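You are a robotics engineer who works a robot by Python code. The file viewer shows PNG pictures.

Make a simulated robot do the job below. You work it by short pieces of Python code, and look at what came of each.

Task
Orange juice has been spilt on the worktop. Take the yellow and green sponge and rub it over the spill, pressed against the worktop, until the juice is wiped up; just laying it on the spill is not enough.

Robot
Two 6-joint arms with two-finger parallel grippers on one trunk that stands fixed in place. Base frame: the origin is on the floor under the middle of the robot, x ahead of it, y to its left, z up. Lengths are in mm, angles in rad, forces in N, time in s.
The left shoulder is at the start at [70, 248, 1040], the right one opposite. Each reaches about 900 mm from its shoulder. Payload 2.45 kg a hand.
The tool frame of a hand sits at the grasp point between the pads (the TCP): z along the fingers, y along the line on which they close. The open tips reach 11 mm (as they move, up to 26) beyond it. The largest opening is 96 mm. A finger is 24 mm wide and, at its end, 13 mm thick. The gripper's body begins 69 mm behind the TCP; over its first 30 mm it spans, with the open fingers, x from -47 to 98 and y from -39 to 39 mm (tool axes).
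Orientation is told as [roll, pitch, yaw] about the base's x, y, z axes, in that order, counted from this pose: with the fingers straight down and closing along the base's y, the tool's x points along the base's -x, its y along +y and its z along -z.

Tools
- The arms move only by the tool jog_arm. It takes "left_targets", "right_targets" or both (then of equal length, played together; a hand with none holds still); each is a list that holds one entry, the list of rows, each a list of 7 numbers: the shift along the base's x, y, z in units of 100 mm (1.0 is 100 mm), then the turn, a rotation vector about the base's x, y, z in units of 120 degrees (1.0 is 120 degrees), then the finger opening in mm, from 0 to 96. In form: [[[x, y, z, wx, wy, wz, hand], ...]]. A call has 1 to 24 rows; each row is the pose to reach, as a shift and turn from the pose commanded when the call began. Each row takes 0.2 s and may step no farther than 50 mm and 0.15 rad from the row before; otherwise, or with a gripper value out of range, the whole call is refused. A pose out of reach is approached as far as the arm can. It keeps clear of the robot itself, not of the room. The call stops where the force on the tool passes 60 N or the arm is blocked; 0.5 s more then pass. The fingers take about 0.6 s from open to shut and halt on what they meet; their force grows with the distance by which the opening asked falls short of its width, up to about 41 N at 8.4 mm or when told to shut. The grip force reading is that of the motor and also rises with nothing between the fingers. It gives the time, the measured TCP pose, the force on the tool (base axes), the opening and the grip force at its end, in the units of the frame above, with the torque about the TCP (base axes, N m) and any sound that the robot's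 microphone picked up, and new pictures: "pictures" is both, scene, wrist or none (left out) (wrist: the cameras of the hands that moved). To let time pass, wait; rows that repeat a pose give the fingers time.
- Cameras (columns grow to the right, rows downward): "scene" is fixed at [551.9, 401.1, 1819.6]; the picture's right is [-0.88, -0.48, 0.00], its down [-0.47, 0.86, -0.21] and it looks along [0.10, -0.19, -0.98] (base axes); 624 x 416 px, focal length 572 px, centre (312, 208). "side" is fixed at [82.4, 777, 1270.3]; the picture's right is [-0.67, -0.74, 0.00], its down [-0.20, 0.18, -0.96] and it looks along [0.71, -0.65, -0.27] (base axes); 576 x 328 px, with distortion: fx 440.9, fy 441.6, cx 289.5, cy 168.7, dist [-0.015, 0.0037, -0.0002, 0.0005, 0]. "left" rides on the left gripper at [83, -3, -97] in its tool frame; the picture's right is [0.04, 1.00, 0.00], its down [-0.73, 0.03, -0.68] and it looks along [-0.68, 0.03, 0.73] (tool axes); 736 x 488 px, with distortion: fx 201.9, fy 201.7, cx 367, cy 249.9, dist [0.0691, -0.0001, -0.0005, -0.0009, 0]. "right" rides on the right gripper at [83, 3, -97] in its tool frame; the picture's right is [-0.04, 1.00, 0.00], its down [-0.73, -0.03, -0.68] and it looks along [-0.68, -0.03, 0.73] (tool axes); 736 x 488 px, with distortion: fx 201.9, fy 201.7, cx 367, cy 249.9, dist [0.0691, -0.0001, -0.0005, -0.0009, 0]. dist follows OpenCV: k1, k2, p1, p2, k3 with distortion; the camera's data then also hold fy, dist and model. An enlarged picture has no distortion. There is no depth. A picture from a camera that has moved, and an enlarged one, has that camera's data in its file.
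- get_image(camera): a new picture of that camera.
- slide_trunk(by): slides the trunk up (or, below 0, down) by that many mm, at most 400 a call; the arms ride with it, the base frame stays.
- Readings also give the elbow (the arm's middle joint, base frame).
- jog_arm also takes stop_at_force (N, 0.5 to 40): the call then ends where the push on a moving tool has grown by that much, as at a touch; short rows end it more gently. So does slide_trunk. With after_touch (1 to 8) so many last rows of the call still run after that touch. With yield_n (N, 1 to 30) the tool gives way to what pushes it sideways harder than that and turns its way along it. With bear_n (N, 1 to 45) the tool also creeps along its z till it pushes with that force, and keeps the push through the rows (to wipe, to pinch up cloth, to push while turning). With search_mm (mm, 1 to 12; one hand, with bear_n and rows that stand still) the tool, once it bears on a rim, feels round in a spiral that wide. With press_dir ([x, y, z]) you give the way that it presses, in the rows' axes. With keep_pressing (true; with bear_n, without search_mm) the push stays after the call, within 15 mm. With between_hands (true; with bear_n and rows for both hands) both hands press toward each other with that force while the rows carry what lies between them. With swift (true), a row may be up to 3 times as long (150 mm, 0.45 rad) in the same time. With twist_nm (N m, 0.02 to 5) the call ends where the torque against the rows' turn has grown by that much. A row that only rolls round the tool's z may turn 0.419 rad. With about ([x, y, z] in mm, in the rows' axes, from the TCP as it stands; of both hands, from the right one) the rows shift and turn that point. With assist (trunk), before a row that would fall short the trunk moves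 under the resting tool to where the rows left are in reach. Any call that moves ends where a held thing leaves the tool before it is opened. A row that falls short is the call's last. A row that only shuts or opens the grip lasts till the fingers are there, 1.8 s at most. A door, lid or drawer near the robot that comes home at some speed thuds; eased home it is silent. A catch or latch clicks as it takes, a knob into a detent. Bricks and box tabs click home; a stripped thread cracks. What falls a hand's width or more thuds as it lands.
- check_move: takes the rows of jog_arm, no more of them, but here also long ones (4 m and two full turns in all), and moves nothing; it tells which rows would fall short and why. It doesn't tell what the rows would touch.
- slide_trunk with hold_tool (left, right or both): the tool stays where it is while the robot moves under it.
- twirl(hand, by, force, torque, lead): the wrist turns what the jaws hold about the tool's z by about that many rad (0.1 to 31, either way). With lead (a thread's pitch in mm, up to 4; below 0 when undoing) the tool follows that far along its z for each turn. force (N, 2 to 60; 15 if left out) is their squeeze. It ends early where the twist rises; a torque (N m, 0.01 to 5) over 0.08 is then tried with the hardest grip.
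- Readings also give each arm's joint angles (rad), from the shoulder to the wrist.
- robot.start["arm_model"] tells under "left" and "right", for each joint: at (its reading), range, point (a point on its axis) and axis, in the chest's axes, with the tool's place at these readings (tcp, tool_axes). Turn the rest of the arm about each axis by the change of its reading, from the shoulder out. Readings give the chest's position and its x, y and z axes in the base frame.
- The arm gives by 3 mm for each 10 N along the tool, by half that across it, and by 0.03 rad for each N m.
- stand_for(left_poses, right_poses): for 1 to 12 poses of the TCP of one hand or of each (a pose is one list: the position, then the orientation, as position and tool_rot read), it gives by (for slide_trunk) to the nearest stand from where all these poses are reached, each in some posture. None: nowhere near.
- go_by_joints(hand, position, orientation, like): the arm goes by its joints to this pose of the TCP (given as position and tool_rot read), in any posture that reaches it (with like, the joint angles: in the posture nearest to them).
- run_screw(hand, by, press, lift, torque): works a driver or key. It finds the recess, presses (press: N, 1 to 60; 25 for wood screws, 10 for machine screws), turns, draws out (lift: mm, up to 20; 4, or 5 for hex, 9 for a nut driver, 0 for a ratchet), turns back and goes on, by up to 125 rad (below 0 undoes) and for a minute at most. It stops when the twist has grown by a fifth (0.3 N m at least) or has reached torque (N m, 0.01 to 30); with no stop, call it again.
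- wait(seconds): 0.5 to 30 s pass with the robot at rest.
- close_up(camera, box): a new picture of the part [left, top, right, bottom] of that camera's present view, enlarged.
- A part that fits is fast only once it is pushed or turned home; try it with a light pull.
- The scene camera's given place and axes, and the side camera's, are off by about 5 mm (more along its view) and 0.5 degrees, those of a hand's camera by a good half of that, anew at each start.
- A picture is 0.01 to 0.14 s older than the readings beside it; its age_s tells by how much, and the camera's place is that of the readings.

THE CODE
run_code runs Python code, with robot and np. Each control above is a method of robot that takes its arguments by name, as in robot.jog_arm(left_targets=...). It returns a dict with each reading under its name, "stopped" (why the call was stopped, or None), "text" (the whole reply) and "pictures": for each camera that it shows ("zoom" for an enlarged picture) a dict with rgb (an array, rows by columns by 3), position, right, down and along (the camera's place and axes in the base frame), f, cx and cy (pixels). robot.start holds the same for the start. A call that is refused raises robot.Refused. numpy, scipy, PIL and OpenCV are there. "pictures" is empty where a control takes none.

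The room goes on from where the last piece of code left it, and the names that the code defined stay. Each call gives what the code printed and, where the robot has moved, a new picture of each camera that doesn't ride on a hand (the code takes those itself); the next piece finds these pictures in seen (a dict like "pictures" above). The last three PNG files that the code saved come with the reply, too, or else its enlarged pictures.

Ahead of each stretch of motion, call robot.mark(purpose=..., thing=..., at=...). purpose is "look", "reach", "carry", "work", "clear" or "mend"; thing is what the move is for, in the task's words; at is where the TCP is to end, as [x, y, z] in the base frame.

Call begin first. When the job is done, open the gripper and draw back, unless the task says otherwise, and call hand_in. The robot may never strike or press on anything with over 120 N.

Request:
begin()

```text
The code runs in /workdir/runs/start0.
clock: 0.0
left_position: [563.3, 250.2, 1129.3]
left_tool_rot: [-0.002, 0.002, 0.0]
left_contact_force: [-0.4, 0.6, 0.5]
left_ft_torque: [-0.01, 0.01, 0.01]
left_finger_gap: 95.9
left_grasp_force: 0.1
left_joint angles: [2.735, 0.0, 0.0, 1.374, 0.0, -1.356, 0.0]
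left_elbow: [249.0, 246.8, 1373.8]
right_position: [650.7, 28.3, 1087.4]
right_tool_rot: [0.001, 0.002, -0.002]
right_contact_force: [1.2, -1.0, 0.7]
right_ft_torque: [-0.03, 0.04, 0.0]
right_finger_gap: 96.0
right_grasp_force: 0.0
right_joint angles: [2.007, -0.412, 0.0, 0.031, 0.182, -1.934, 0.443]
right_elbow: [394.0, -97.2, 1157.9]
trunk travel left (down, up): [-524.0, 316.0]
chest position: [4.2, 1.2, 1039.5]
chest axes: [[1.0, 0.0004, -0.0042], [-0.0004, 1.0, -0.001], [0.0042, 0.001, 1.0]]
at 0 s; pictures: scene, side
```

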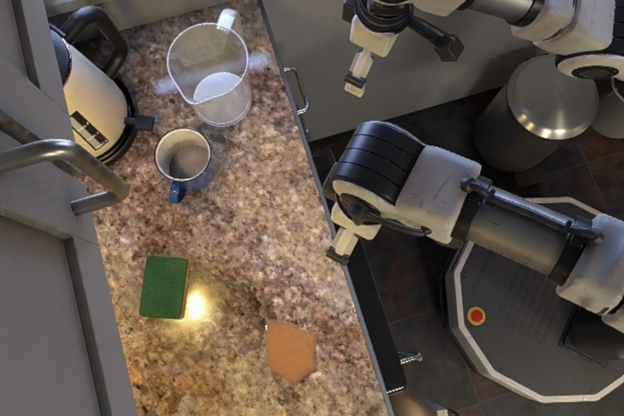

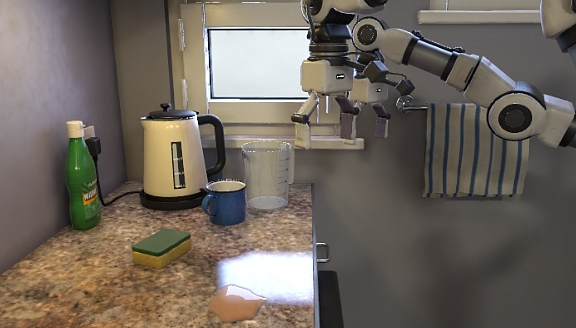

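```python
print({k:v for k,v in robot.start.items() if k not in ('pictures','text')})
for c,p in robot.start['pictures'].items(): print(c,{k:v for k,v in p.items() if k!='rgb'})
a=robot.close_up(camera='scene',box=[120,236,240,336])
b=robot.close_up(camera='side',box=[115,215,215,280])
c=robot.close_up(camera='scene',box=[230,300,360,400])
for r in (a,b,c): print({k:(v if k!='rgb' else v.shape) for k,v in r['pictures']['zoom'].items()})
```

```text
{'stopped': None, 'clock': 0.0, 'left_position': [563.3, 250.2, 1129.3], 'left_tool_rot': [-0.002, 0.002, 0.0], 'left_contact_force': [-0.4, 0.6, 0.5], 'left_ft_torque': [-0.01, 0.01, 0.01], 'left_finger_gap': 95.9, 'left_grasp_force': 0.1, 'left_joint angles': [2.735, 0.0, 0.0, 1.374, 0.0, -1.356, 0.0], 'left_elbow': [249.0, 246.8, 1373.8], 'right_position': [650.7, 28.3, 1087.4], 'right_tool_rot': [0.001, 0.002, -0.002], 'right_contact_force': [1.2, -1.0, 0.7], 'right_ft_torque': [-0.03, 0.04, 0.0], 'right_finger_gap': 96.0, 'right_grasp_force': 0.0, 'right_joint angles': [2.007, -0.412, 0.0, 0.031, 0.182, -1.934, 0.443], 'right_elbow': [394.0, -97.2, 1157.9], 'trunk travel left (down, up)': [-524.0, 316.0], 'chest position': [4.2, 1.2, 1039.5], 'chest axes': [[1.0, 0.0004, -0.0042], [-0.0004, 1.0, -0.001], [0.0042, 0.001, 1.0]], 'arm_model': {'left': {'at': [2.73441, 0.0, 0.0, 1.37445, 0.0, -1.35682, 0.0], 'range': [[-1.15192, 2.96706], [-0.40143, 2.56563], [0.0, 0.0], [0.03491, 2.51327], [-2.86234, 2.86234], [-2.00713, 2.00713], [-3.00197, 3.00197]], 'point': [[65.6, 174.8, 0.7], [65.6, 247.2, 0.8], [109.8, 247.0, 104.5], [241.5, 246.8, 334.3], [345.3, 246.8, 344.2], [552.4, 246.8, 300.8], [552.8, 246.9, 245.8]], 'axis': [[0.0, -1.0, -0.001], [-0.9199, -0.0004, 0.3922], [0.0, 0.0, 0.0], [0.0, 1.0, 0.001], [-0.9787, -0.0002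, 0.2052], [0.0, -1.0, -0.001], [-0.0074, -0.001, 1.0]], 'slides': [False, False, False, False, False, False, False], 'tcp': [554.0, 247.1, 94.2], 'tool_axes': [[-1.0, 0.0, -0.0074], [0.0, 1.0, 0.001], [0.0074, 0.001, -1.0]]}, 'right': {'at': [2.00643, -0.41155, 0.0, 0.03124, 0.18117, -1.93382, 0.44419], 'range': [[-1.15192, 2.96706], [-0.40143, 2.56563], [0.0, 0.0], [0.03491, 2.51327], [-2.86234, 2.86234], [-2.00713, 2.00713], [-3.00197, 3.00197]], 'point': [[65.6, -177.0, 0.3], [65.6, -249.3, 0.3], [159.1, -204.3, 44.3], [390.4, -99.1, 119.0], [461.9, -59.0, 183.5], [640.2, 25.5, 260.2], [640.6, 25.6, 205.2]], 'axis': [[0.0, -1.0, -0.001], [0.4258, 0.0009, -0.9048], [0.0, 0.0, 0.0], [-0.3619, 0.9167, -0.1693], [0.8422, 0.3994, 0.3622], [0.428, -0.9038, 0.0014], [0.0074, 0.002, -1.0]], 'slides': [False, False, False, False, False, False, False], 'tcp': [641.7, 26.0, 53.6], 'tool_axes': [[-1.0, 0.0019, -0.0074], [0.0018, 1.0, 0.002], [0.0074, 0.002, -1.0]]}}}
scene {'position': array([ 551.9,  401.1, 1819.6]), 'right': array([-0.8792, -0.4764,  0.    ]), 'down': array([-0.4655,  0.8591, -0.2128]), 'along': array([ 0.1014, -0.1871, -0.9771]), 'f': 571.5, 'cx': 312.0, 'cy': 208.0, 'age_s': 0.043}
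right {'position': array([ 567.8,   32.8, 1184.2]), 'right': array([ 4.34e-02,  9.99e-01, -8.00e-04]), 'down': array([ 0.7339, -0.0313,  0.6785]), 'along': array([ 0.6779, -0.0301, -0.7345]), 'f': 201.9, 'cx': 367.0, 'cy': 249.9, 'fy': 201.7, 'dist': array([ 0.0691, -0.0001, -0.0005, -0.0009,  0.    ]), 'model': 'radial', 'age_s': 0.034}
left {'position': array([ 482.5,  246.2, 1226.1]), 'right': array([-0.04  ,  0.9992, -0.003 ]), 'down': array([0.7345, 0.0315, 0.678 ]), 'along': array([ 0.6774,  0.025 , -0.7351]), 'f': 201.9, 'cx': 367.0, 'cy': 249.9, 'fy': 201.7, 'dist': array([ 0.0691, -0.0001, -0.0005, -0.0009,  0.    ]), 'model': 'radial', 'age_s': 0.034}
side {'position': array([  82.4,  777. , 1270.3]), 'right': array([-0.6716, -0.7409,  0.    ]), 'down': array([-0.1992,  0.1806, -0.9632]), 'along': array([ 0.7136, -0.6469, -0.2689]), 'f': 440.9, 'cx': 289.5, 'cy': 168.7, 'fy': 441.6, 'dist': array([-0.015 ,  0.0037, -0.0002,  0.0005,  0.    ]), 'model': 'radial', 'age_s': 0.046}
{'position': array([ 551.9,  401.1, 1819.6]), 'right': array([-0.8792, -0.4764,  0.    ]), 'down': array([-0.4655,  0.8591, -0.2128]), 'along': array([ 0.1014, -0.1871, -0.9771]), 'f': 2377.3, 'cx': 861.1, 'cy': -116.5, 'age_s': 0.043, 'rgb': (416, 624, 3)}
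{'position': array([  82.4,  777. , 1270.3]), 'right': array([-0.6716, -0.7409,  0.    ]), 'down': array([-0.1992,  0.1806, -0.9632]), 'along': array([ 0.7136, -0.6469, -0.2689]), 'f': 2204.2, 'cx': 912.1, 'cy': -231.5, 'age_s': 0.046, 'rgb': (326, 576, 3)}
{'position': array([ 551.9,  401.1, 1819.6]), 'right': array([-0.8792, -0.4764,  0.    ]), 'down': array([-0.4655,  0.8591, -0.2128]), 'along': array([ 0.1014, -0.1871, -0.9771]), 'f': 2377.3, 'cx': 382.7, 'cy': -382.7, 'age_s': 0.043, 'rgb': (416, 624, 3)}
at 0 s; pictures: 002_zoom.png, 003_zoom.png, 004_zoom.png
```

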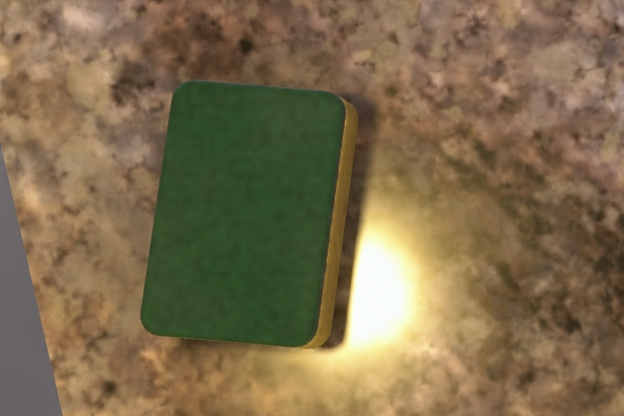

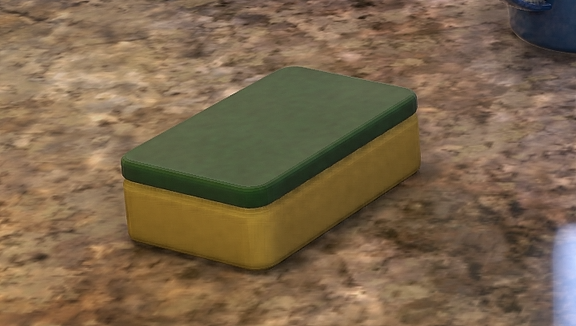

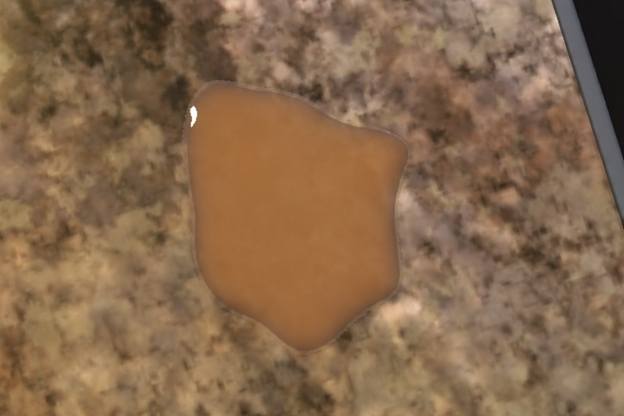

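```python
import cv2
from PIL import Image
def ray(p,u,v):
    if 'dist' in p and p['dist'] is not None:
        K=np.array([[p['f'],0,p['cx']],[0,p.get('fy',p['f']),p['cy']],[0,0,1]])
        x,y=cv2.undistortPoints(np.array([[[u,v]]],float),K,np.array(p['dist'],float))[0,0]
    else:
        x=(u-p['cx'])/p['f'];y=(v-p['cy'])/p['f']
    d=p['along']+x*p['right']+y*p['down'];return np.array(p['position'],float),d/np.linalg.norm(d)
def tri(*rs):
    A=sum(np.eye(3)-np.outer(d,d) for o,d in rs);b=sum((np.eye(3)-np.outer(d,d))@o for o,d in rs)
    X=np.linalg.solve(A,b);return X,[np.linalg.norm(np.cross(X-o,d)) for o,d in rs]
def onz(p,u,v,z):
    o,d=ray(p,u,v);return o+d*(z-o[2])/d[2]
def proj(p,X):
    d=np.array(X,float)-p['position'];q=np.linalg.solve(np.array([p['right'],p['down'],p['along']]).T,d)
    x,y=q[0]/q[2],q[1]/q[2]
    if 'dist' in p:
        k1,k2,p1,p2,k3=p['dist'];r=x*x+y*y;s=1+k1*r+k2*r*r+k3*r**3
        x,y=x*s+2*p1*x*y+p2*(r+2*x*x),y*s+p1*(r+2*y*y)+2*p2*x*y
    return np.array([p['cx']+p['f']*x,p['cy']+p.get('fy',p['f'])*y])
np.set_printoptions(precision=3,suppress=True)
A=a['pictures']['zoom'];B=b['pictures']['zoom'];C=c['pictures']['zoom']
for s,t in [((175,79),(290,63)),((349,93),(425,93)),((315,349),(260,195)),((138,334),(112,163))]:
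    print(tri(ray(A,*s),ray(B,*t)))
d=robot.close_up(camera='side',box=[190,262,300,328]);D=d['pictures']['zoom']
l=robot.get_image(camera='left');L=l['pictures']['left']
Image.fromarray(D['rgb']).save('d.png');Image.fromarray(L['rgb']).save('l.png')
Image.fromarray(robot.start['pictures']['scene']['rgb']).resize((1248,832),Image.LANCZOS).save('s.png')
```

```text
(array([836.266, 420.52 , 928.095]), [np.float64(0.6506222582751481), np.float64(0.6506222582752813)])
(array([776.572, 394.578, 927.313]), [np.float64(1.5853874570092932), np.float64(1.585387457009199)])
(array([738.086, 481.197, 928.229]), [np.float64(0.9865539577624779), np.float64(0.9865539577624738)])
(array([798.459, 507.634, 927.123]), [np.float64(0.8228246344408627), np.float64(0.8228246344408064)])
at 0 s; pictures: d.png, l.png, s.png
```

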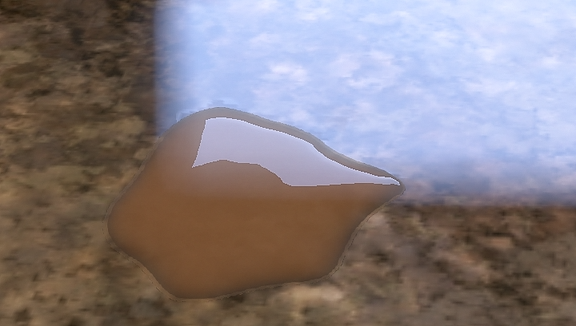

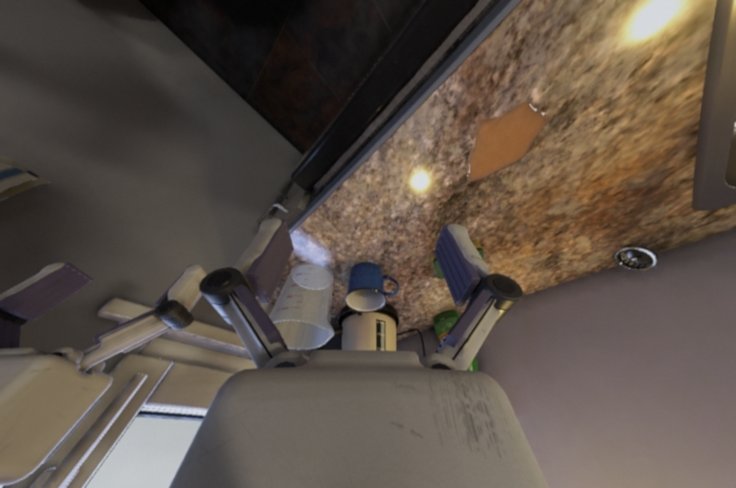

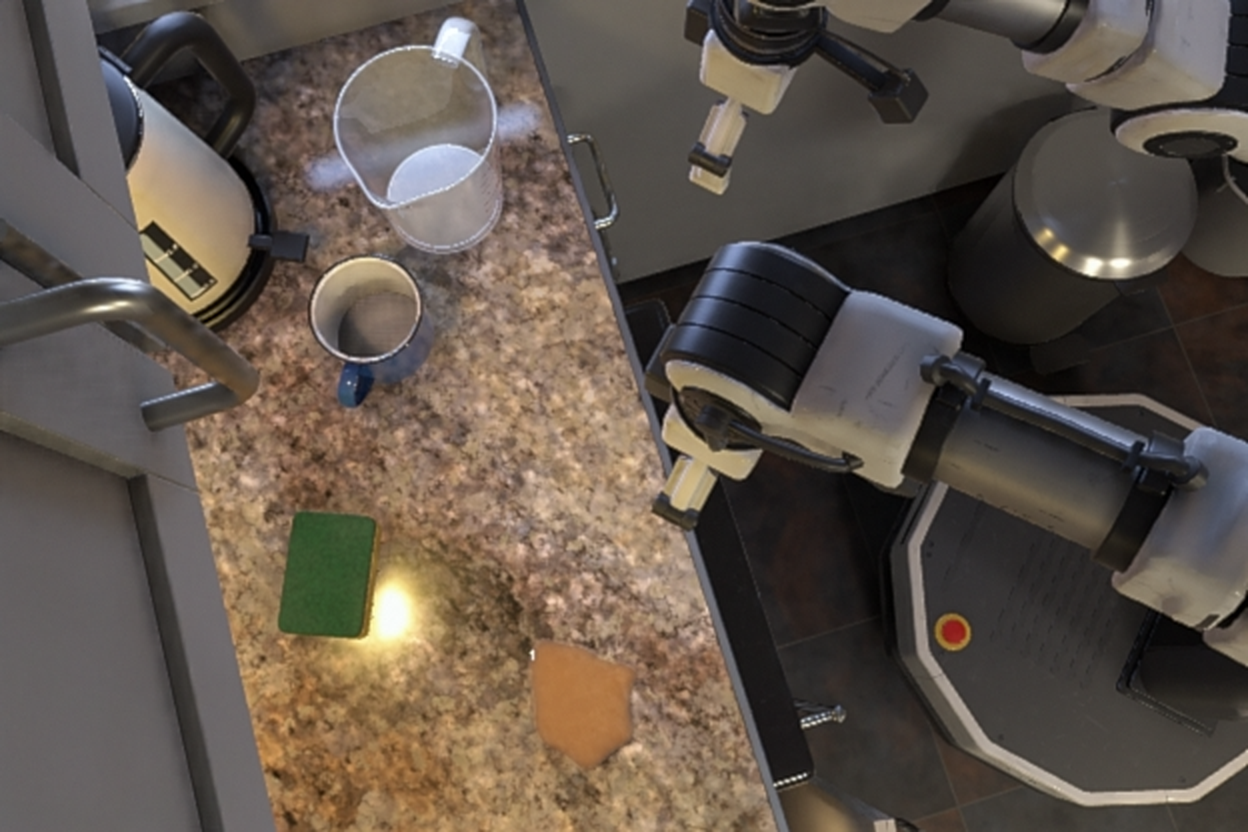

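```python
from scipy.spatial.transform import Rotation as Rot
print('spill tip',tri(ray(C,406,143),ray(D,401,184)), tri(ray(C,406,143),ray(D,401,184),ray(L,478,123)))
print('spill 2',tri(ray(C,205,84),ray(D,212,107)),tri(ray(C,205,84),ray(D,212,107),ray(L,469,181)))
print('spill 3',tri(ray(C,304,351),ray(D,175,297)),tri(ray(C,304,351),ray(D,175,297),ray(L,547,116)))
print('sponge bottom',tri(ray(A,327,345),ray(B,264,269)),tri(ray(A,355,106),ray(B,421,168)))
ZT=898
sp=np.array([onz(C,u,v,ZT) for u,v in [(205,84),(235,82),(295,96),(350,124),(400,137),(408,155),(397,220),(398,288),(365,313),(325,345),(300,351),(255,320),(215,295),(197,260),(189,170),(188,110)]])
print(sp, sp.mean(0))
print('edge',[onz(robot.start['pictures']['scene'],u,v,ZT) for u,v in [(258,0),(345,268),(389,415)]])
print('mug',onz(robot.start['pictures']['scene'],176,195,ZT+60))
for t in [0,8,12,15,18,22]:
    R=Rot.from_rotvec(-np.radians(t)*np.array([np.cos(np.radians(113.6)),np.sin(np.radians(113.6)),0]))*Rot.from_euler('z',-66.4,degrees=True)
    try:
        r=robot.stand_for(left_poses=[[783,449,935,*R.as_euler('xyz')]]);print(t,r['text'])
    except Exception as e: print(t,e)
r=robot.check_move(left_targets=[[[2.24,2.01,-1.95,0,0,-66.4/120,90]]]);print(r['text'])
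```

```text
spill tip (array([543.877, 400.881, 897.44 ]), [np.float64(1.7897564901002998), np.float64(1.7897564901002445)]) (array([544.143, 400.308, 896.643]), [np.float64(1.6194189085051354), np.float64(2.098488243264369), np.float64(0.7378050500165662)])
spill 2 (array([621.412, 417.979, 897.338]), [np.float64(1.6471242439329405), np.float64(1.6471242439327904)]) (array([621.788, 418.3  , 898.154]), [np.float64(2.1779797026477725), np.float64(1.3453446576936963), np.float64(1.3445711451709454)])
spill 3 (array([541.396, 485.65 , 897.969]), [np.float64(1.9826743400026783), np.float64(1.9826743400025832)]) (array([539.645, 485.465, 897.38 ]), [np.float64(1.5218257956305976), np.float64(3.3822137032567317), np.float64(3.207686751281968)])
sponge bottom (array([741.076, 480.527, 898.832]), [np.float64(1.1832179049245413), np.float64(1.1832179049245004)]) (array([779.491, 397.197, 896.074]), [np.float64(1.1663516399464622), np.float64(1.1663516399463936)])
[[620.404 416.626 898.   ]
 [610.733 410.536 898.   ]
 [588.133 404.231 898.   ]
 [564.768 403.41  898.   ]
 [545.813 398.615 898.   ]
 [539.995 403.026 898.   ]
 [532.322 425.981 898.   ]
 [520.276 447.493 898.   ]
 [526.825 461.268 898.   ]
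 [534.434 478.416 898.   ]
 [541.576 484.72  898.   ]
 [561.676 483.007 898.   ]
 [579.181 482.279 898.   ]
 [591.298 474.471 898.   ]
 [610.084 447.288 898.   ]
 [621.327 428.144 898.   ]] [568.053 440.594 898.   ]
edge [array([914.429, -64.754, 898.   ]), array([553.524, 286.376, 898.   ]), array([389.586, 453.452, 898.   ])]
mug [836.553 318.443 958.   ]
0 by: None
8 by: None
12 by: None
15 by: None
18 by: None
22 by: None
left hand would fall short: row 1 (row 1: the arm is stretched; short by 90.0 mm and 0.279 rad; no clear posture reaches the last pose from here; with assist the robot looks for a place from which the rows are in reach)
at 0 s; pictures: scene, side
```

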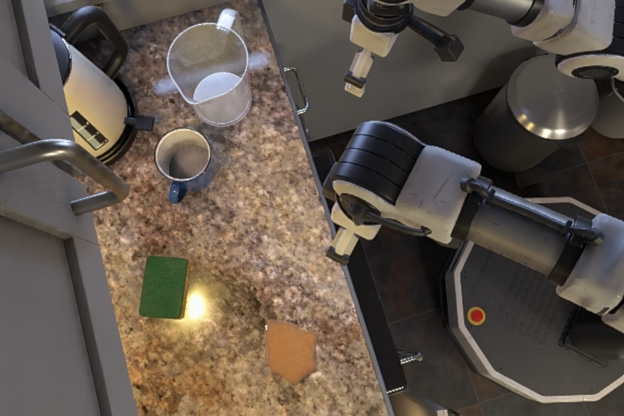

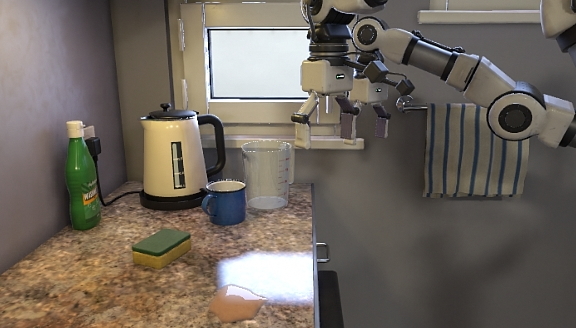

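```python
M=robot.start['arm_model']['left']
R0=np.diag([-1.,1,-1])
def fk(q,chest=None,axes=None):
    chest=np.array(robot.start['chest position']) if chest is None else np.array(chest)
    axes=np.array(robot.start['chest axes']) if axes is None else np.array(axes)
    R=np.eye(3);t=np.zeros(3);pts=[]
    for i in range(7):
        p=np.array(M['point'][i]);ax=np.array(M['axis'][i]);pts.append(R@p+t)
        if np.linalg.norm(ax)<.1: continue
        Ri=Rot.from_rotvec(ax/np.linalg.norm(ax)*(q[i]-M['at'][i])).as_matrix()
        t=t+R@(p-Ri@p);R=R@Ri
    tcp=R@np.array(M['tcp'])+t;T=R@np.array(M['tool_axes']).T
    return axes.T@tcp+chest,axes.T@T,np.array(pts)@axes+chest
print(fk(robot.start['left_joint angles']))
for e in [0.035,0.1,0.2,0.3,0.4,0.5]:
    q=list(M['at']);q[3]=e;P=fk(q)[2];print(e,np.linalg.norm(P[5]-P[1]))
P0=np.array(robot.start['left_position'])
def ori(roll,pitch=0,yaw=-66.4):
    # roll: lean about the tool's long (x) axis, fingers outward; pitch: about the closing axis
    return Rot.from_euler('z',yaw,degrees=True)*Rot.from_euler('x',roll,degrees=True)*Rot.from_euler('y',pitch,degrees=True)
for t in [15,18,22,26,30,35,40,50]:
    R=ori(t)
    r=robot.stand_for(left_poses=[[783,449,935,*R.as_euler('xyz')]])
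    r2=robot.check_move(left_targets=[[[*((np.array([783,449,935])-P0)/100),*(R.as_rotvec()/np.radians(120)),90]]])
    print(t,R.apply([0,0,-1]),r['text'],r2['text'])
```

```text
(array([ 558.721,  248.616, 1131.556]), array([[-1.   , -0.   ,  0.005],
       [-0.   ,  1.   ,  0.   ],
       [-0.005, -0.   , -1.   ]]), array([[  69.733,  176.027, 1039.75 ],
       [  69.704,  248.427, 1039.777],
       [ 114.279,  248.348, 1143.318],
       [ 246.809,  248.431, 1372.643],
       [ 350.641,  248.482, 1382.215],
       [ 557.604,  248.522, 1338.161],
       [ 557.876,  248.567, 1283.16 ]]))
0.035 687.9137131321776
0.1 689.1814902524992
0.2 689.7227781619493
0.3 688.5551318780522
0.4 685.6815466293735
0.5 681.1093958501496
15 [ 0.237  0.104 -0.966] by: None left hand would fall short: row 1 (row 1: the arm is stretched; short by 5.0 mm and 0.017 rad; the last pose is in reach with the trunk moved by 50.0 mm; with assist the robot looks for a place from which the rows are in reach)
18 [ 0.283  0.124 -0.951] by: None every row is in reach
22 [ 0.343  0.15  -0.927] by: None every row is in reach
26 [ 0.402  0.176 -0.899] by: 100.0 every row is in reach
30 [ 0.458  0.2   -0.866] by: 0.0 every row is in reach
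35 [ 0.526  0.23  -0.819] by: 0.0 every row is in reach
40 [ 0.589  0.257 -0.766] by: 0.0 every row is in reach
50 [ 0.702  0.307 -0.643] by: 0.0 every row is in reach
at 0 s; pictures: scene, side
```

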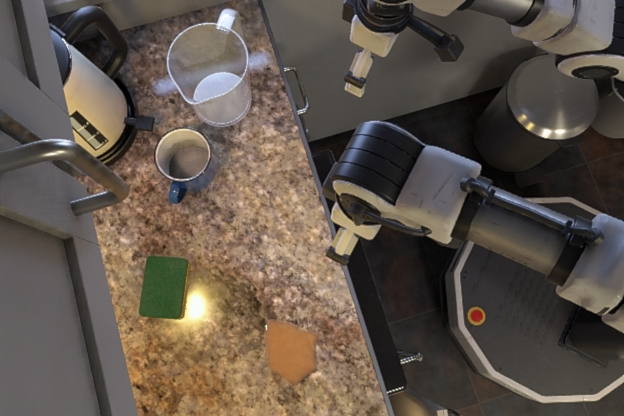

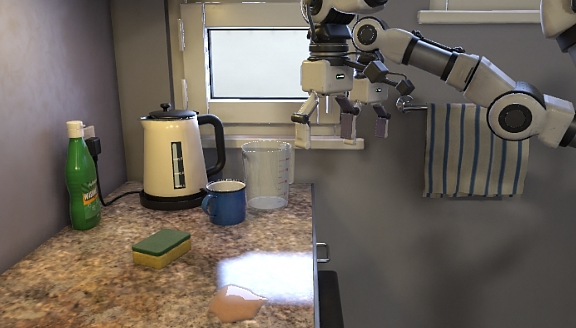

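```python
SH=np.array([69.7,248.4,1039.8])+np.array([4.6,1.6,-2.3])
SC=np.array([787.3,451.0,ZT]);SY=113.6
def O(yaw,p,al): return Rot.from_euler('z',yaw,degrees=True)*Rot.from_euler('y',p,degrees=True)*Rot.from_euler('x',-al,degrees=True)
def ext(g): return np.interp(g,[0,20,50,65,80,90,96],[25,26,23,20.3,16.5,13.2,11])
ul=np.array([np.cos(np.radians(SY)),np.sin(np.radians(SY)),0]);us=np.array([ul[1],-ul[0],0])
def tips(P,R,g):
    out={}
    for n,s in(('near',1),('far',-1)):
        out[n]=np.array([P+R.apply([x,s*(g/2+t),-ext(g)]) for t in(0,13) for x in(12,-12)])
    return out
def loc(X): return (np.array(X)-SC)@np.array([us,ul,[0,0,1]]).T
def wd(P,R): return np.linalg.norm(P+R.apply([0,0,206.6])-SH)
def place(R,g,far_s,l,low):
    # far pad's inner tip edge at far_s, tip centre at l along the length, lowest corner at low
    T=tips(SC.copy(),R,g);f=loc(T['far']);n=loc(T['near'])
    ds=far_s-f[:2,0].min();dl=l-(f[:2,1].mean()+n[:2,1].mean())/2;dz=low-min(f[:,2].min(),n[:,2].min())
    return SC+ds*us+dl*ul+[0,0,dz]
for p in (25,30,35):
  for al,dy in ((11,0),(12,0),(10,3)):
    R=O(SY+dy,p,al);P=place(R,90,32.5+7,-4,4);T=tips(P,R,90)
    print(p,al,dy,P,round(wd(P,R),1),'far',loc(T['far'])[:2].ravel(),'near',loc(T['near'])[:2].ravel())
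for sh in (35,40,45,50):
  R=O(SY+5,30,0);P=place(R,65,32.5-sh,-4,7);print(sh,P,wd(P,R))
def rows_from(base,poses):
    Pb,Rb=base
    return [[*((np.array(P)-Pb)/100),*((R*Rb.inv()).as_rotvec()/np.radians(120)),float(g)] for P,R,g in poses]
cur=(P0,Rot.from_euler('xyz',robot.start['left_tool_rot']))
Ra=O(SY+2,30,11);Pa=place(Ra,90,39.5,-4,4)
print(robot.check_move(left_targets=[rows_from(cur,[(Pa+[0,0,45]-10*us,Ra,90),(Pa+[0,0,18],Ra,90),(Pa,Ra,90)])])['text'])
```

```text
25 11 0 [780.119 449.473 928.845] 691.5 far [ 39.5    10.504  21.812  39.5   -11.247  31.955] near [-48.846   3.247   6.248 -48.846 -18.504  16.391]
25 12 0 [780.063 449.428 929.702] 687.9 far [ 39.5    10.83   23.408  39.5   -10.922  33.551] near [-48.533   2.922   6.45  -48.533 -18.83   16.592]
25 10 3 [780.714 449.614 927.981] 691.2 far [39.5   12.478 20.21  40.638 -9.244 30.353] near [-48.666   1.244   6.046 -47.527 -20.478  16.189]
30 11 0 [779.717 450.392 928.806] 690.5 far [ 39.5    10.686  21.02   39.5   -10.099  33.02 ] near [-48.846   2.099   6.148 -48.846 -18.686  18.148]
30 12 0 [779.663 450.343 929.625] 686.9 far [39.5   11.07  22.546 39.5   -9.714 34.546] near [-48.533   1.714   6.341 -48.533 -19.07   18.341]
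30 10 3 [780.269 450.516 927.98 ] 689.3 far [39.5   12.599 19.49  40.588 -8.157 31.49 ] near [-48.602   0.157   5.955 -47.514 -20.599  17.955]
35 11 0 [779.336 451.266 928.563] 689.8 far [39.5   10.755 20.099 39.5   -8.905 33.865] near [-48.846   0.905   6.032 -48.846 -18.755  19.798]
35 12 0 [779.283 451.214 929.337] 686.3 far [39.5   11.196 21.542 39.5   -8.463 35.308] near [-48.533   0.463   6.214 -48.533 -19.196  19.98 ]
35 10 3 [779.842 451.371 927.782] 687.8 far [39.5   12.612 18.651 40.529 -7.021 32.417] near [-48.542  -0.979   5.849 -47.513 -20.612  19.615]
35 [752.913 442.646 928.58 ] 693.5636418161239
40 [748.331 440.644 928.58 ] 688.5896756476798
45 [743.75  438.642 928.58 ] 683.6160893132263
50 [739.168 436.641 928.58 ] 678.6428911638588
left hand would fall short: row 2, 3 (row 2: the arm is stretched; short by 10.0 mm and 0.0 rad; another posture of the arm reaches the last pose; with assist the robot looks for a place from which the rows are in reach)
at 0 s; pictures: scene, side
```

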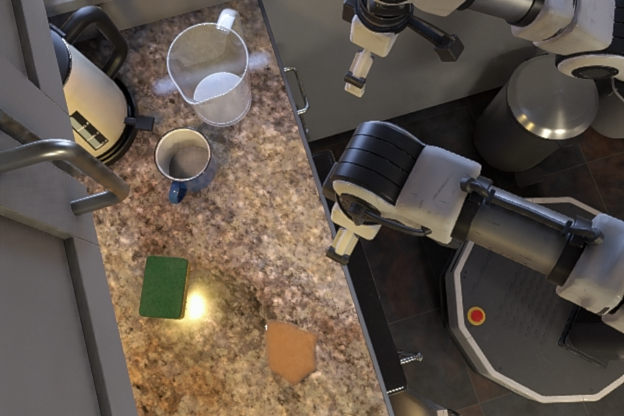

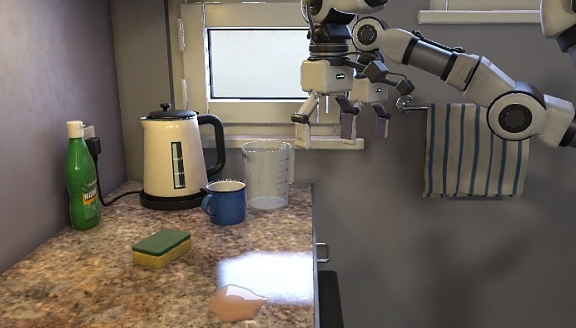

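```python
for p,al,dy in ((30,12,2),(30,13,2),(35,12,4),(35,13,3),(35,11,6),(35,12,6),(40,12,4),(40,11,6),(40,12,6),(40,10,8),(40,14,4),(45,12,5)):
    Ra=O(SY+dy,p,al);Pa=place(Ra,92,38.5,-4,4);T=tips(Pa,Ra,92)
    H=Pa+[0,0,45]-10*us
    y=Ra.apply([0,-1,0]);
    print(p,al,dy,round(wd(H,Ra),1),round(wd(Pa+[0,0,15],Ra),1),round(wd(Pa,Ra),1),'farz',loc(T['far'])[0,2].round(1),'az',np.degrees(np.arctan2(y@ul,y@us)).round(1),robot.check_move(left_targets=[rows_from(cur,[(H,Ra,90),(Pa+[0,0,15],Ra,90),(Pa,Ra,90)])])['text'][:120])
```

```text
30 12 2 677.9 683.5 681.9 farz 22.9 az 8.1 every row is in reach
30 13 2 674.5 680.1 678.4 farz 24.5 az 8.6 every row is in reach
35 12 4 672.4 678.5 677.1 farz 21.9 az 11.0 every row is in reach
35 13 3 670.8 676.8 675.4 farz 23.3 az 10.5 every row is in reach
35 11 6 672.4 678.5 677.0 farz 20.4 az 12.4 every row is in reach
35 12 6 669.0 675.0 673.6 farz 21.9 az 13.0 every row is in reach
40 12 4 670.3 676.8 675.7 farz 20.7 az 11.8 every row is in reach
40 11 6 669.7 676.3 675.1 farz 19.3 az 13.1 every row is in reach
40 12 6 666.3 672.8 671.6 farz 20.7 az 13.8 every row is in reach
40 10 8 669.2 675.7 674.6 farz 18.0 az 14.5 every row is in reach
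40 14 4 663.4 669.9 668.7 farz 23.5 az 13.1 every row is in reach
45 12 5 666.2 673.3 672.4 farz 19.4 az 13.5 every row is in reach
at 0 s; pictures: scene, side
```

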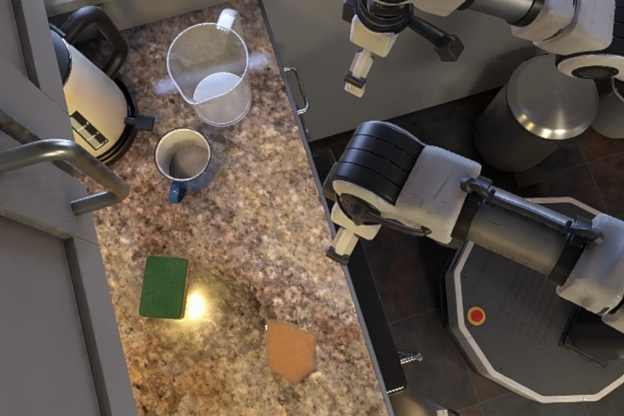

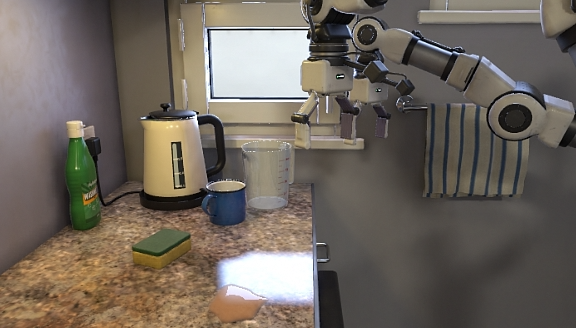

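```python
def ease(n,r=.2):
    t=(np.arange(n)+.5)/n;v=np.minimum(1,np.minimum(t,1-t)/r+.15);return np.cumsum(v)/v.sum()
def seg(a,b,n,e=True):
    (P1,R1,g1),(P2,R2,g2)=a,b;rv=(R2*R1.inv()).as_rotvec()
    ss=ease(n) if e else (np.arange(n)+1)/n
    return [(P1+(P2-P1)*s,Rot.from_rotvec(rv*s)*R1,g1+(g2-g1)*s) for s in ss]
def meas(r): return np.array(r['left_position']),Rot.from_euler('xyz',r['left_tool_rot'])
def brief(r):
    print({k:v for k,v in r.items() if k.startswith('left') or k in('stopped','clock','chest position') or 'sound' in k})
Ra=O(SY+5,35,11);Pa=place(Ra,92,38.5,-4,4);H=Pa+[0,0,42]-6*us
ss=ease(20);path=[]
for s in ss:
    P=P0+(H-P0)*s;P[2]=P0[2]+(H[2]-P0[2])*s
    R=Rot.from_rotvec(s*(Ra*Rot.from_euler('z',-(SY+8.5),degrees=True)).as_rotvec())*Rot.from_euler('z',s*(SY+8.5),degrees=True)
    path.append((P,R,96 if s<.5 else 92))
print([round(wd(P,R)) for P,R,g in path])
rows=rows_from(cur,path);ck=robot.check_move(left_targets=[rows])['text'];print(ck)
if ck.startswith('every'):
    robot.mark(purpose='reach',thing='yellow and green sponge',at=Pa.tolist())
    r=robot.jog_arm(left_targets=[rows],pictures='wrist');print(r['text']);cur=path[-1][:2]
    print(H,meas(r)[0],(meas(r)[1]*Ra.inv()).as_rotvec())
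    W=r['pictures']['left'];Image.fromarray(W['rgb']).save('w.png')
    Z1=robot.close_up(camera='left',box=[247,160,487,320])['pictures']['zoom'];Image.fromarray(Z1['rgb']).save('z1.png')
    Z2=robot.close_up(camera='side',box=[95,180,235,275])['pictures']['zoom'];Image.fromarray(Z2['rgb']).save('z2.png')
```

```text
[573, 574, 575, 577, 579, 583, 587, 591, 596, 602, 608, 616, 623, 632, 641, 650, 660, 669, 675, 678]
every row is in reach
clock: 5.4
left_position: [771.0, 445.4, 971.1]
left_tool_rot: [-0.188, 0.612, 2.067]
left_contact_force: [0.5, -0.3, 0.1]
left_ft_torque: [0.03, -0.02, -0.03]
left_finger_gap: 92.1
left_grasp_force: 0.1
left_joint angles: [2.026, 0.443, 0.0, 0.583, 0.429, -1.175, 1.576]
left_elbow: [387.1, 410.1, 1160.9]
right_position: [651.5, 29.4, 1088.4]
right_tool_rot: [-0.001, 0.002, -0.002]
right_contact_force: [-0.3, -0.5, 1.2]
right_ft_torque: [0.01, -0.02, 0.04]
right_finger_gap: 96.0
right_grasp_force: 0.1
right_joint angles: [2.026, -0.41, 0.0, 0.068, 0.187, -1.916, 0.44]
right_elbow: [392.9, -99.1, 1164.1]
left joints allow a turn about the tool's z of: [4.538, -1.396]
trunk travel left (down, up): [-524.0, 316.0]
chest position: [4.3, 2.6, 1041.1]
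chest axes: [[1.0, 0.0, -0.0047], [0.0, 1.0, -0.0019], [0.0047, 0.0019, 1.0]]
[773.201 447.88  970.129] [771.  445.4 971.1] [-0.003  0.002 -0.005]
at 5 s; pictures: scene, side, w.png, z1.png, z2.png
```

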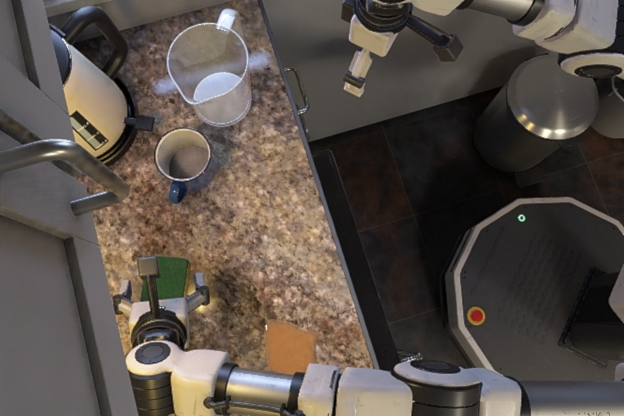

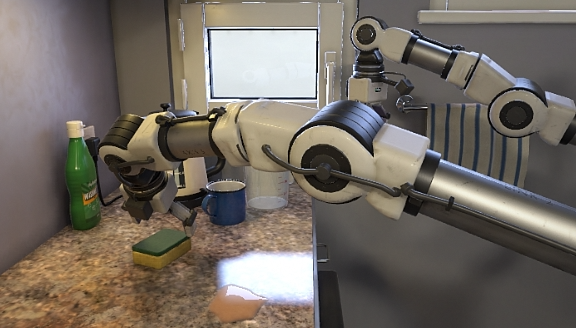

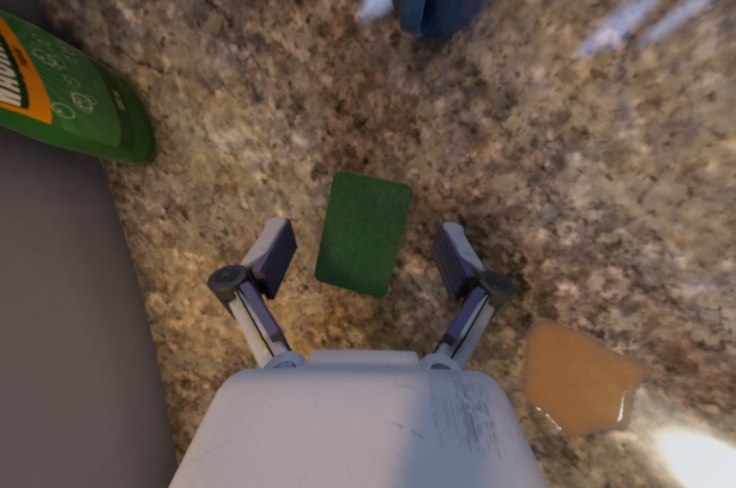

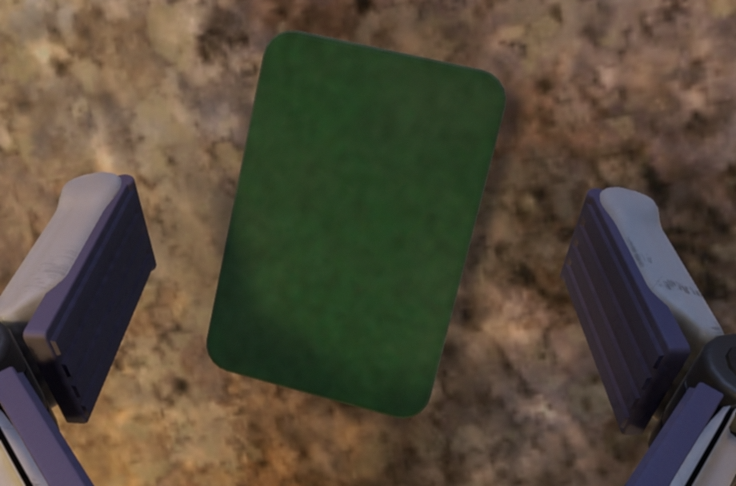

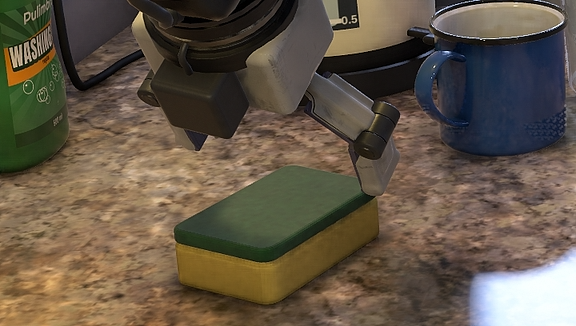

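```python
Pm,Rm=meas(r)
cs=[(270,26),(511,77),(423,423),(202,364)]
for z in (925,928,931):
    X=np.array([onz(Z1,u,v,z) for u,v in cs]);print(z,loc(X)[:,:2].ravel(),np.linalg.norm(X-np.roll(X,1,0),axis=1))
for s,t,w in zip([(175,79),(349,93),(315,349),(138,334)],[(290,63),(425,93),(260,195),(112,163)],cs):
    X,e=tri(ray(A,*s),ray(B,*t),ray(Z1,*w));print(loc(X),np.round(e,1))
T=tips(Pm,Rm,92)
for n in T:
    print(n,[proj(Z1,x).round() for x in T[n]],[proj(Z2,x).round() for x in T[n]])
# pad corners in the hand's frame
for (u,v),s in (((133,176),-1),((156,267),-1),((590,189),1),((561,274),1)):
    o,d=ray(Z1,u,v);o=Rm.inv().apply(o-Pm);d=Rm.inv().apply(d);print(o+d*(s*46-o[1])/d[1])
print('spill tip',tri(ray(W,645,368),ray(L,478,123)),onz(W,645,368,898),onz(W,536,320,898))
Z3=robot.close_up(camera='side',box=[120,200,216,270])['pictures']['zoom'];im=cv2.resize(Z3['rgb'],None,fx=2,fy=2)
for n in T:
    for x in T[n]: cv2.circle(im,tuple((proj(Z3,x)*2).round().astype(int).tolist()),3,(255,0,0),-1)
Image.fromarray(im).save('z3.png')
Z4=robot.close_up(camera='scene',box=[100,245,220,325])['pictures']['zoom'];im=cv2.resize(Z4['rgb'],None,fx=2,fy=2)
for n in T:
    for x in T[n]: cv2.circle(im,tuple((proj(Z4,x)*2).round().astype(int).tolist()),3,(255,0,0),-1)
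Image.fromarray(im).save('z4.png')
print(fk(r['left_joint angles'],r['chest position'],r['chest axes'])[0],Pm)
```

```text
925 [ 29.624 -44.856 -37.118 -44.863 -37.296  53.276  30.033  53.516] [98.373 66.742 98.139 67.329]
928 [ 28.602 -44.262 -36.974 -44.268 -37.148  52.155  29.004  52.391] [96.654 65.576 96.424 66.153]
931 [ 27.58  -43.668 -36.83  -43.674 -37.001  51.035  27.975  51.267] [94.935 64.41  94.709 64.977]
[ 30.626 -45.76   30.839] [2.4 1.1 2.7]
[-34.773 -45.342  31.179] [2.8 2.2 2.5]
[-35.359  49.41   32.912] [2.8 1.6 2.2]
[30.173 49.779 31.564] [3.1 1.2 2.6]
near [array([571., 254.]), array([602., 167.]), array([626., 256.]), array([663., 169.])] [array([376., 188.]), array([395., 150.]), array([399., 194.]), array([418., 155.])]
far [array([175., 241.]), array([155., 150.]), array([118., 239.]), array([ 91., 148.])] [array([215., 148.]), array([236., 110.]), array([193., 142.]), array([214., 105.])]
[-15.103 -46.      1.334]
[  7.437 -46.      1.458]
[ -5.2    46.    -14.213]
[ 19.818  46.    -13.95 ]
spill tip (array([541.564, 400.569, 903.045]), [np.float64(3.982047306037742), np.float64(3.9820473060378268)]) [532.602 403.165 898.   ] [612.557 422.279 898.   ]
[766.933 445.429 975.356] [771.  445.4 971.1]
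at 5 s; pictures: z3.png, z4.png
```

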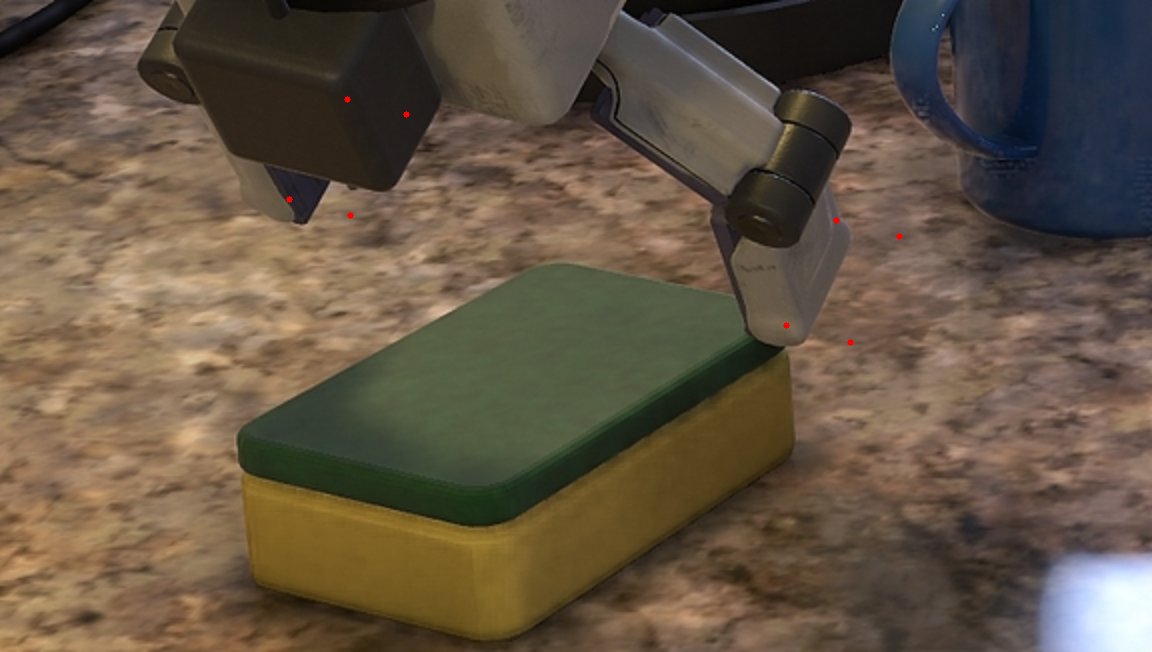

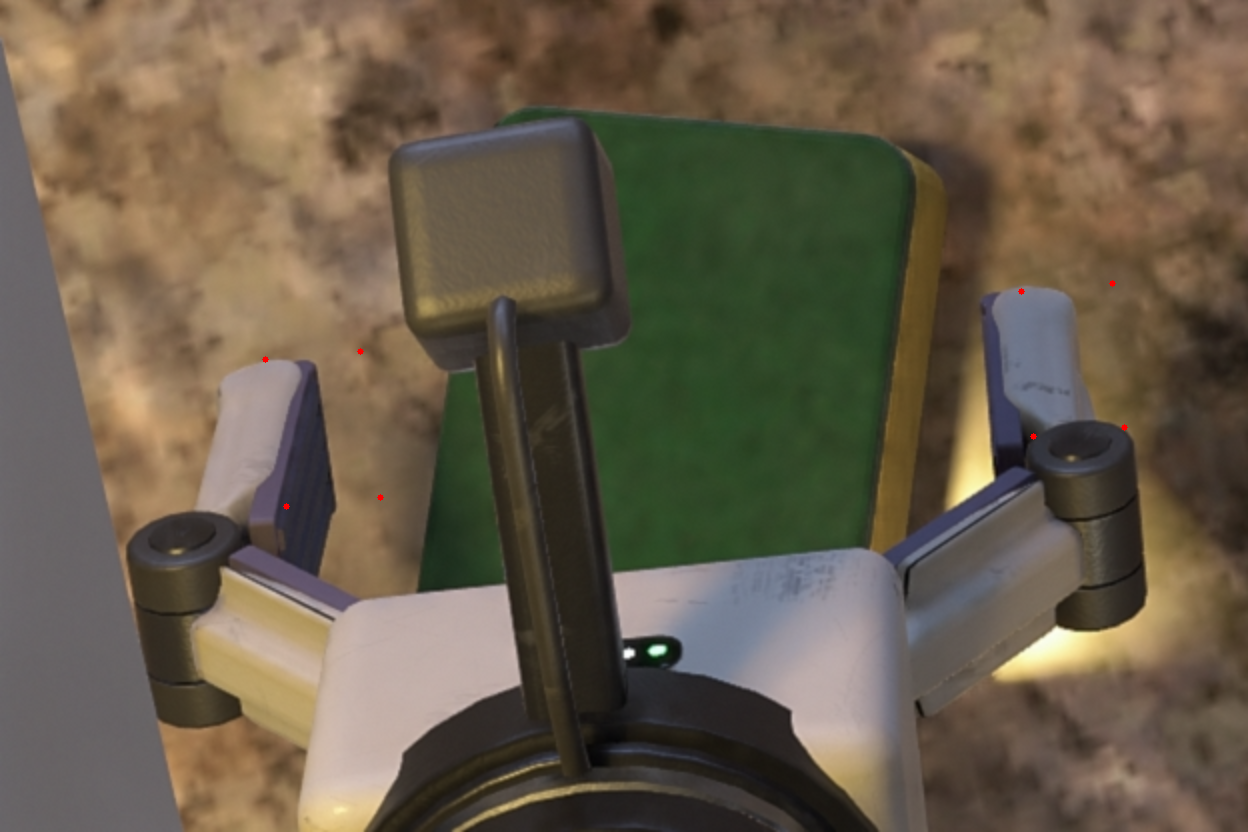

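```python
X1,e1=tri(ray(Z3,305/2,225/2),ray(Z4,335/2,502/2));X2,e2=tri(ray(Z3,852/2,225/2),ray(Z4,1072/2,289/2))
print(loc(X1),loc(T['far'][0]),e1);print(loc(X2),loc(T['near'][3]),e2)
print(loc(X1)-loc(T['far'][0]),loc(X2)-loc(T['near'][3]))
# wrist camera: fit a small rotation from the pad corners
from scipy.optimize import least_squares
obs=[((133,176),T['far'][1]),((156,267),T['far'][0]),((590,189),T['near'][1]),((561,274),T['near'][0])]
def adj(p,x):
    q=dict(p);Rr=Rot.from_rotvec(x[:3])
    for k in('right','down','along'): q[k]=Rr.apply(p[k])
    q['position']=p['position']+x[3:6];return q
f=lambda x:np.r_[np.concatenate([proj(adj(Z1,x),X)-np.array(u) for u,X in obs])/3,x[:3]/0.005,x[3:6]/3]
s=least_squares(f,np.zeros(6),x_scale=[.01]*3+[1]*3);print(s.x,s.fun)
for z in (924,928,932):
    X=np.array([onz(adj(Z1,s.x),u,v,z) for u,v in cs]);print(z,loc(X).mean(0),np.linalg.norm(X-np.roll(X,1,0),axis=1))
```

```text
[37.777 14.941 60.232] [29.521 13.093 63.219] [np.float64(1.18281245214561), np.float64(1.1828124521455963)]
[-63.909 -23.888  62.918] [-70.659 -26.401  60.944] [np.float64(1.7658785515511584), np.float64(1.7658785515510005)]
[ 8.256  1.848 -2.987] [6.75  2.513 1.974]
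[-0.002  0.    -0.004  0.623 -5.358 -3.636] [ 0.238 -0.331  0.196 -0.846 -0.016  0.23  -0.216  0.598 -0.381  0.087
 -0.753  0.208 -1.786 -1.212]
924 [-5.806 -1.508 26.   ] [96.798 65.716 96.611 66.234]
928 [-6.389 -1.851 30.   ] [94.507 64.161 94.325 64.667]
932 [-6.971 -2.195 34.   ] [92.217 62.606 92.04  63.1  ]
at 5 s; pictures: none, as the robot has not moved
```

```python
SC0=SC.copy();OFF=-6.8*us-2*ul+np.array([0,0,-.3]);SC=SC0+OFF
Ra=O(SY+4,35,10);Pa=place(Ra,92,38.5,-6,4);T=tips(Pa,Ra,92);print(Pa,wd(Pa,Ra),loc(T['far']),loc(T['near']))
cur=(Pm,Rm)
Pw=place(O(SY+4.5,35,10.5),92,39,-6,22)
path=seg((Pm,Rm,92),(Pw,O(SY+4.5,35,10.5),92),2,False)+seg((Pw,O(SY+4.5,35,10.5),92),(Pa,Ra,92),3,False)
print([round(wd(P,R)) for P,R,g in path])
rows=rows_from(cur,path);ck=robot.check_move(left_targets=[rows])['text'];print(ck)
if ck.startswith('every'):
    robot.mark(purpose='reach',thing='yellow and green sponge',at=Pa.tolist())
    r=robot.jog_arm(left_targets=[rows],pictures='wrist',stop_at_force=8);brief(r);cur=path[-1][:2]
    Z1=robot.close_up(camera='left',box=[217,140,517,340])['pictures']['zoom']
    Z3=robot.close_up(camera='side',box=[120,210,216,280])['pictures']['zoom']
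    Z4=robot.close_up(camera='scene',box=[100,245,220,325])['pictures']['zoom']
```

```text
[773.881 443.908 927.032] 677.205848695451 [[38.5   11.536 18.936]
 [39.871 -8.075 32.701]
 [51.181 13.721 20.785]
 [52.552 -5.891 34.551]] [[-51.242  -3.925   5.849]
 [-49.871 -23.536  19.615]
 [-63.923  -6.109   4.   ]
 [-62.552 -25.721  17.766]]
[676, 677, 677, 677, 677]
every row is in reach
{'stopped': None, 'clock': 7.8, 'left_position': [775.5, 444.1, 927.1], 'left_tool_rot': [-0.17, 0.605, 2.059], 'left_contact_force': [0.2, -0.7, 0.0], 'left_ft_torque': [-0.01, 0.01, -0.01], 'left_finger_gap': 92.1, 'left_grasp_force': 0.1, 'left_joint angles': [1.948, 0.44, 0.0, 0.562, 0.468, -1.157, 1.531], 'left_elbow': [400.7, 407.3, 1136.4], "left joints allow a turn about the tool's z of": [4.538, -1.396], 'chest position': [4.4, 2.7, 1041.1]}
at 8 s; pictures: scene, side, 056_zoom.png, 057_zoom.png, 058_zoom.png
```

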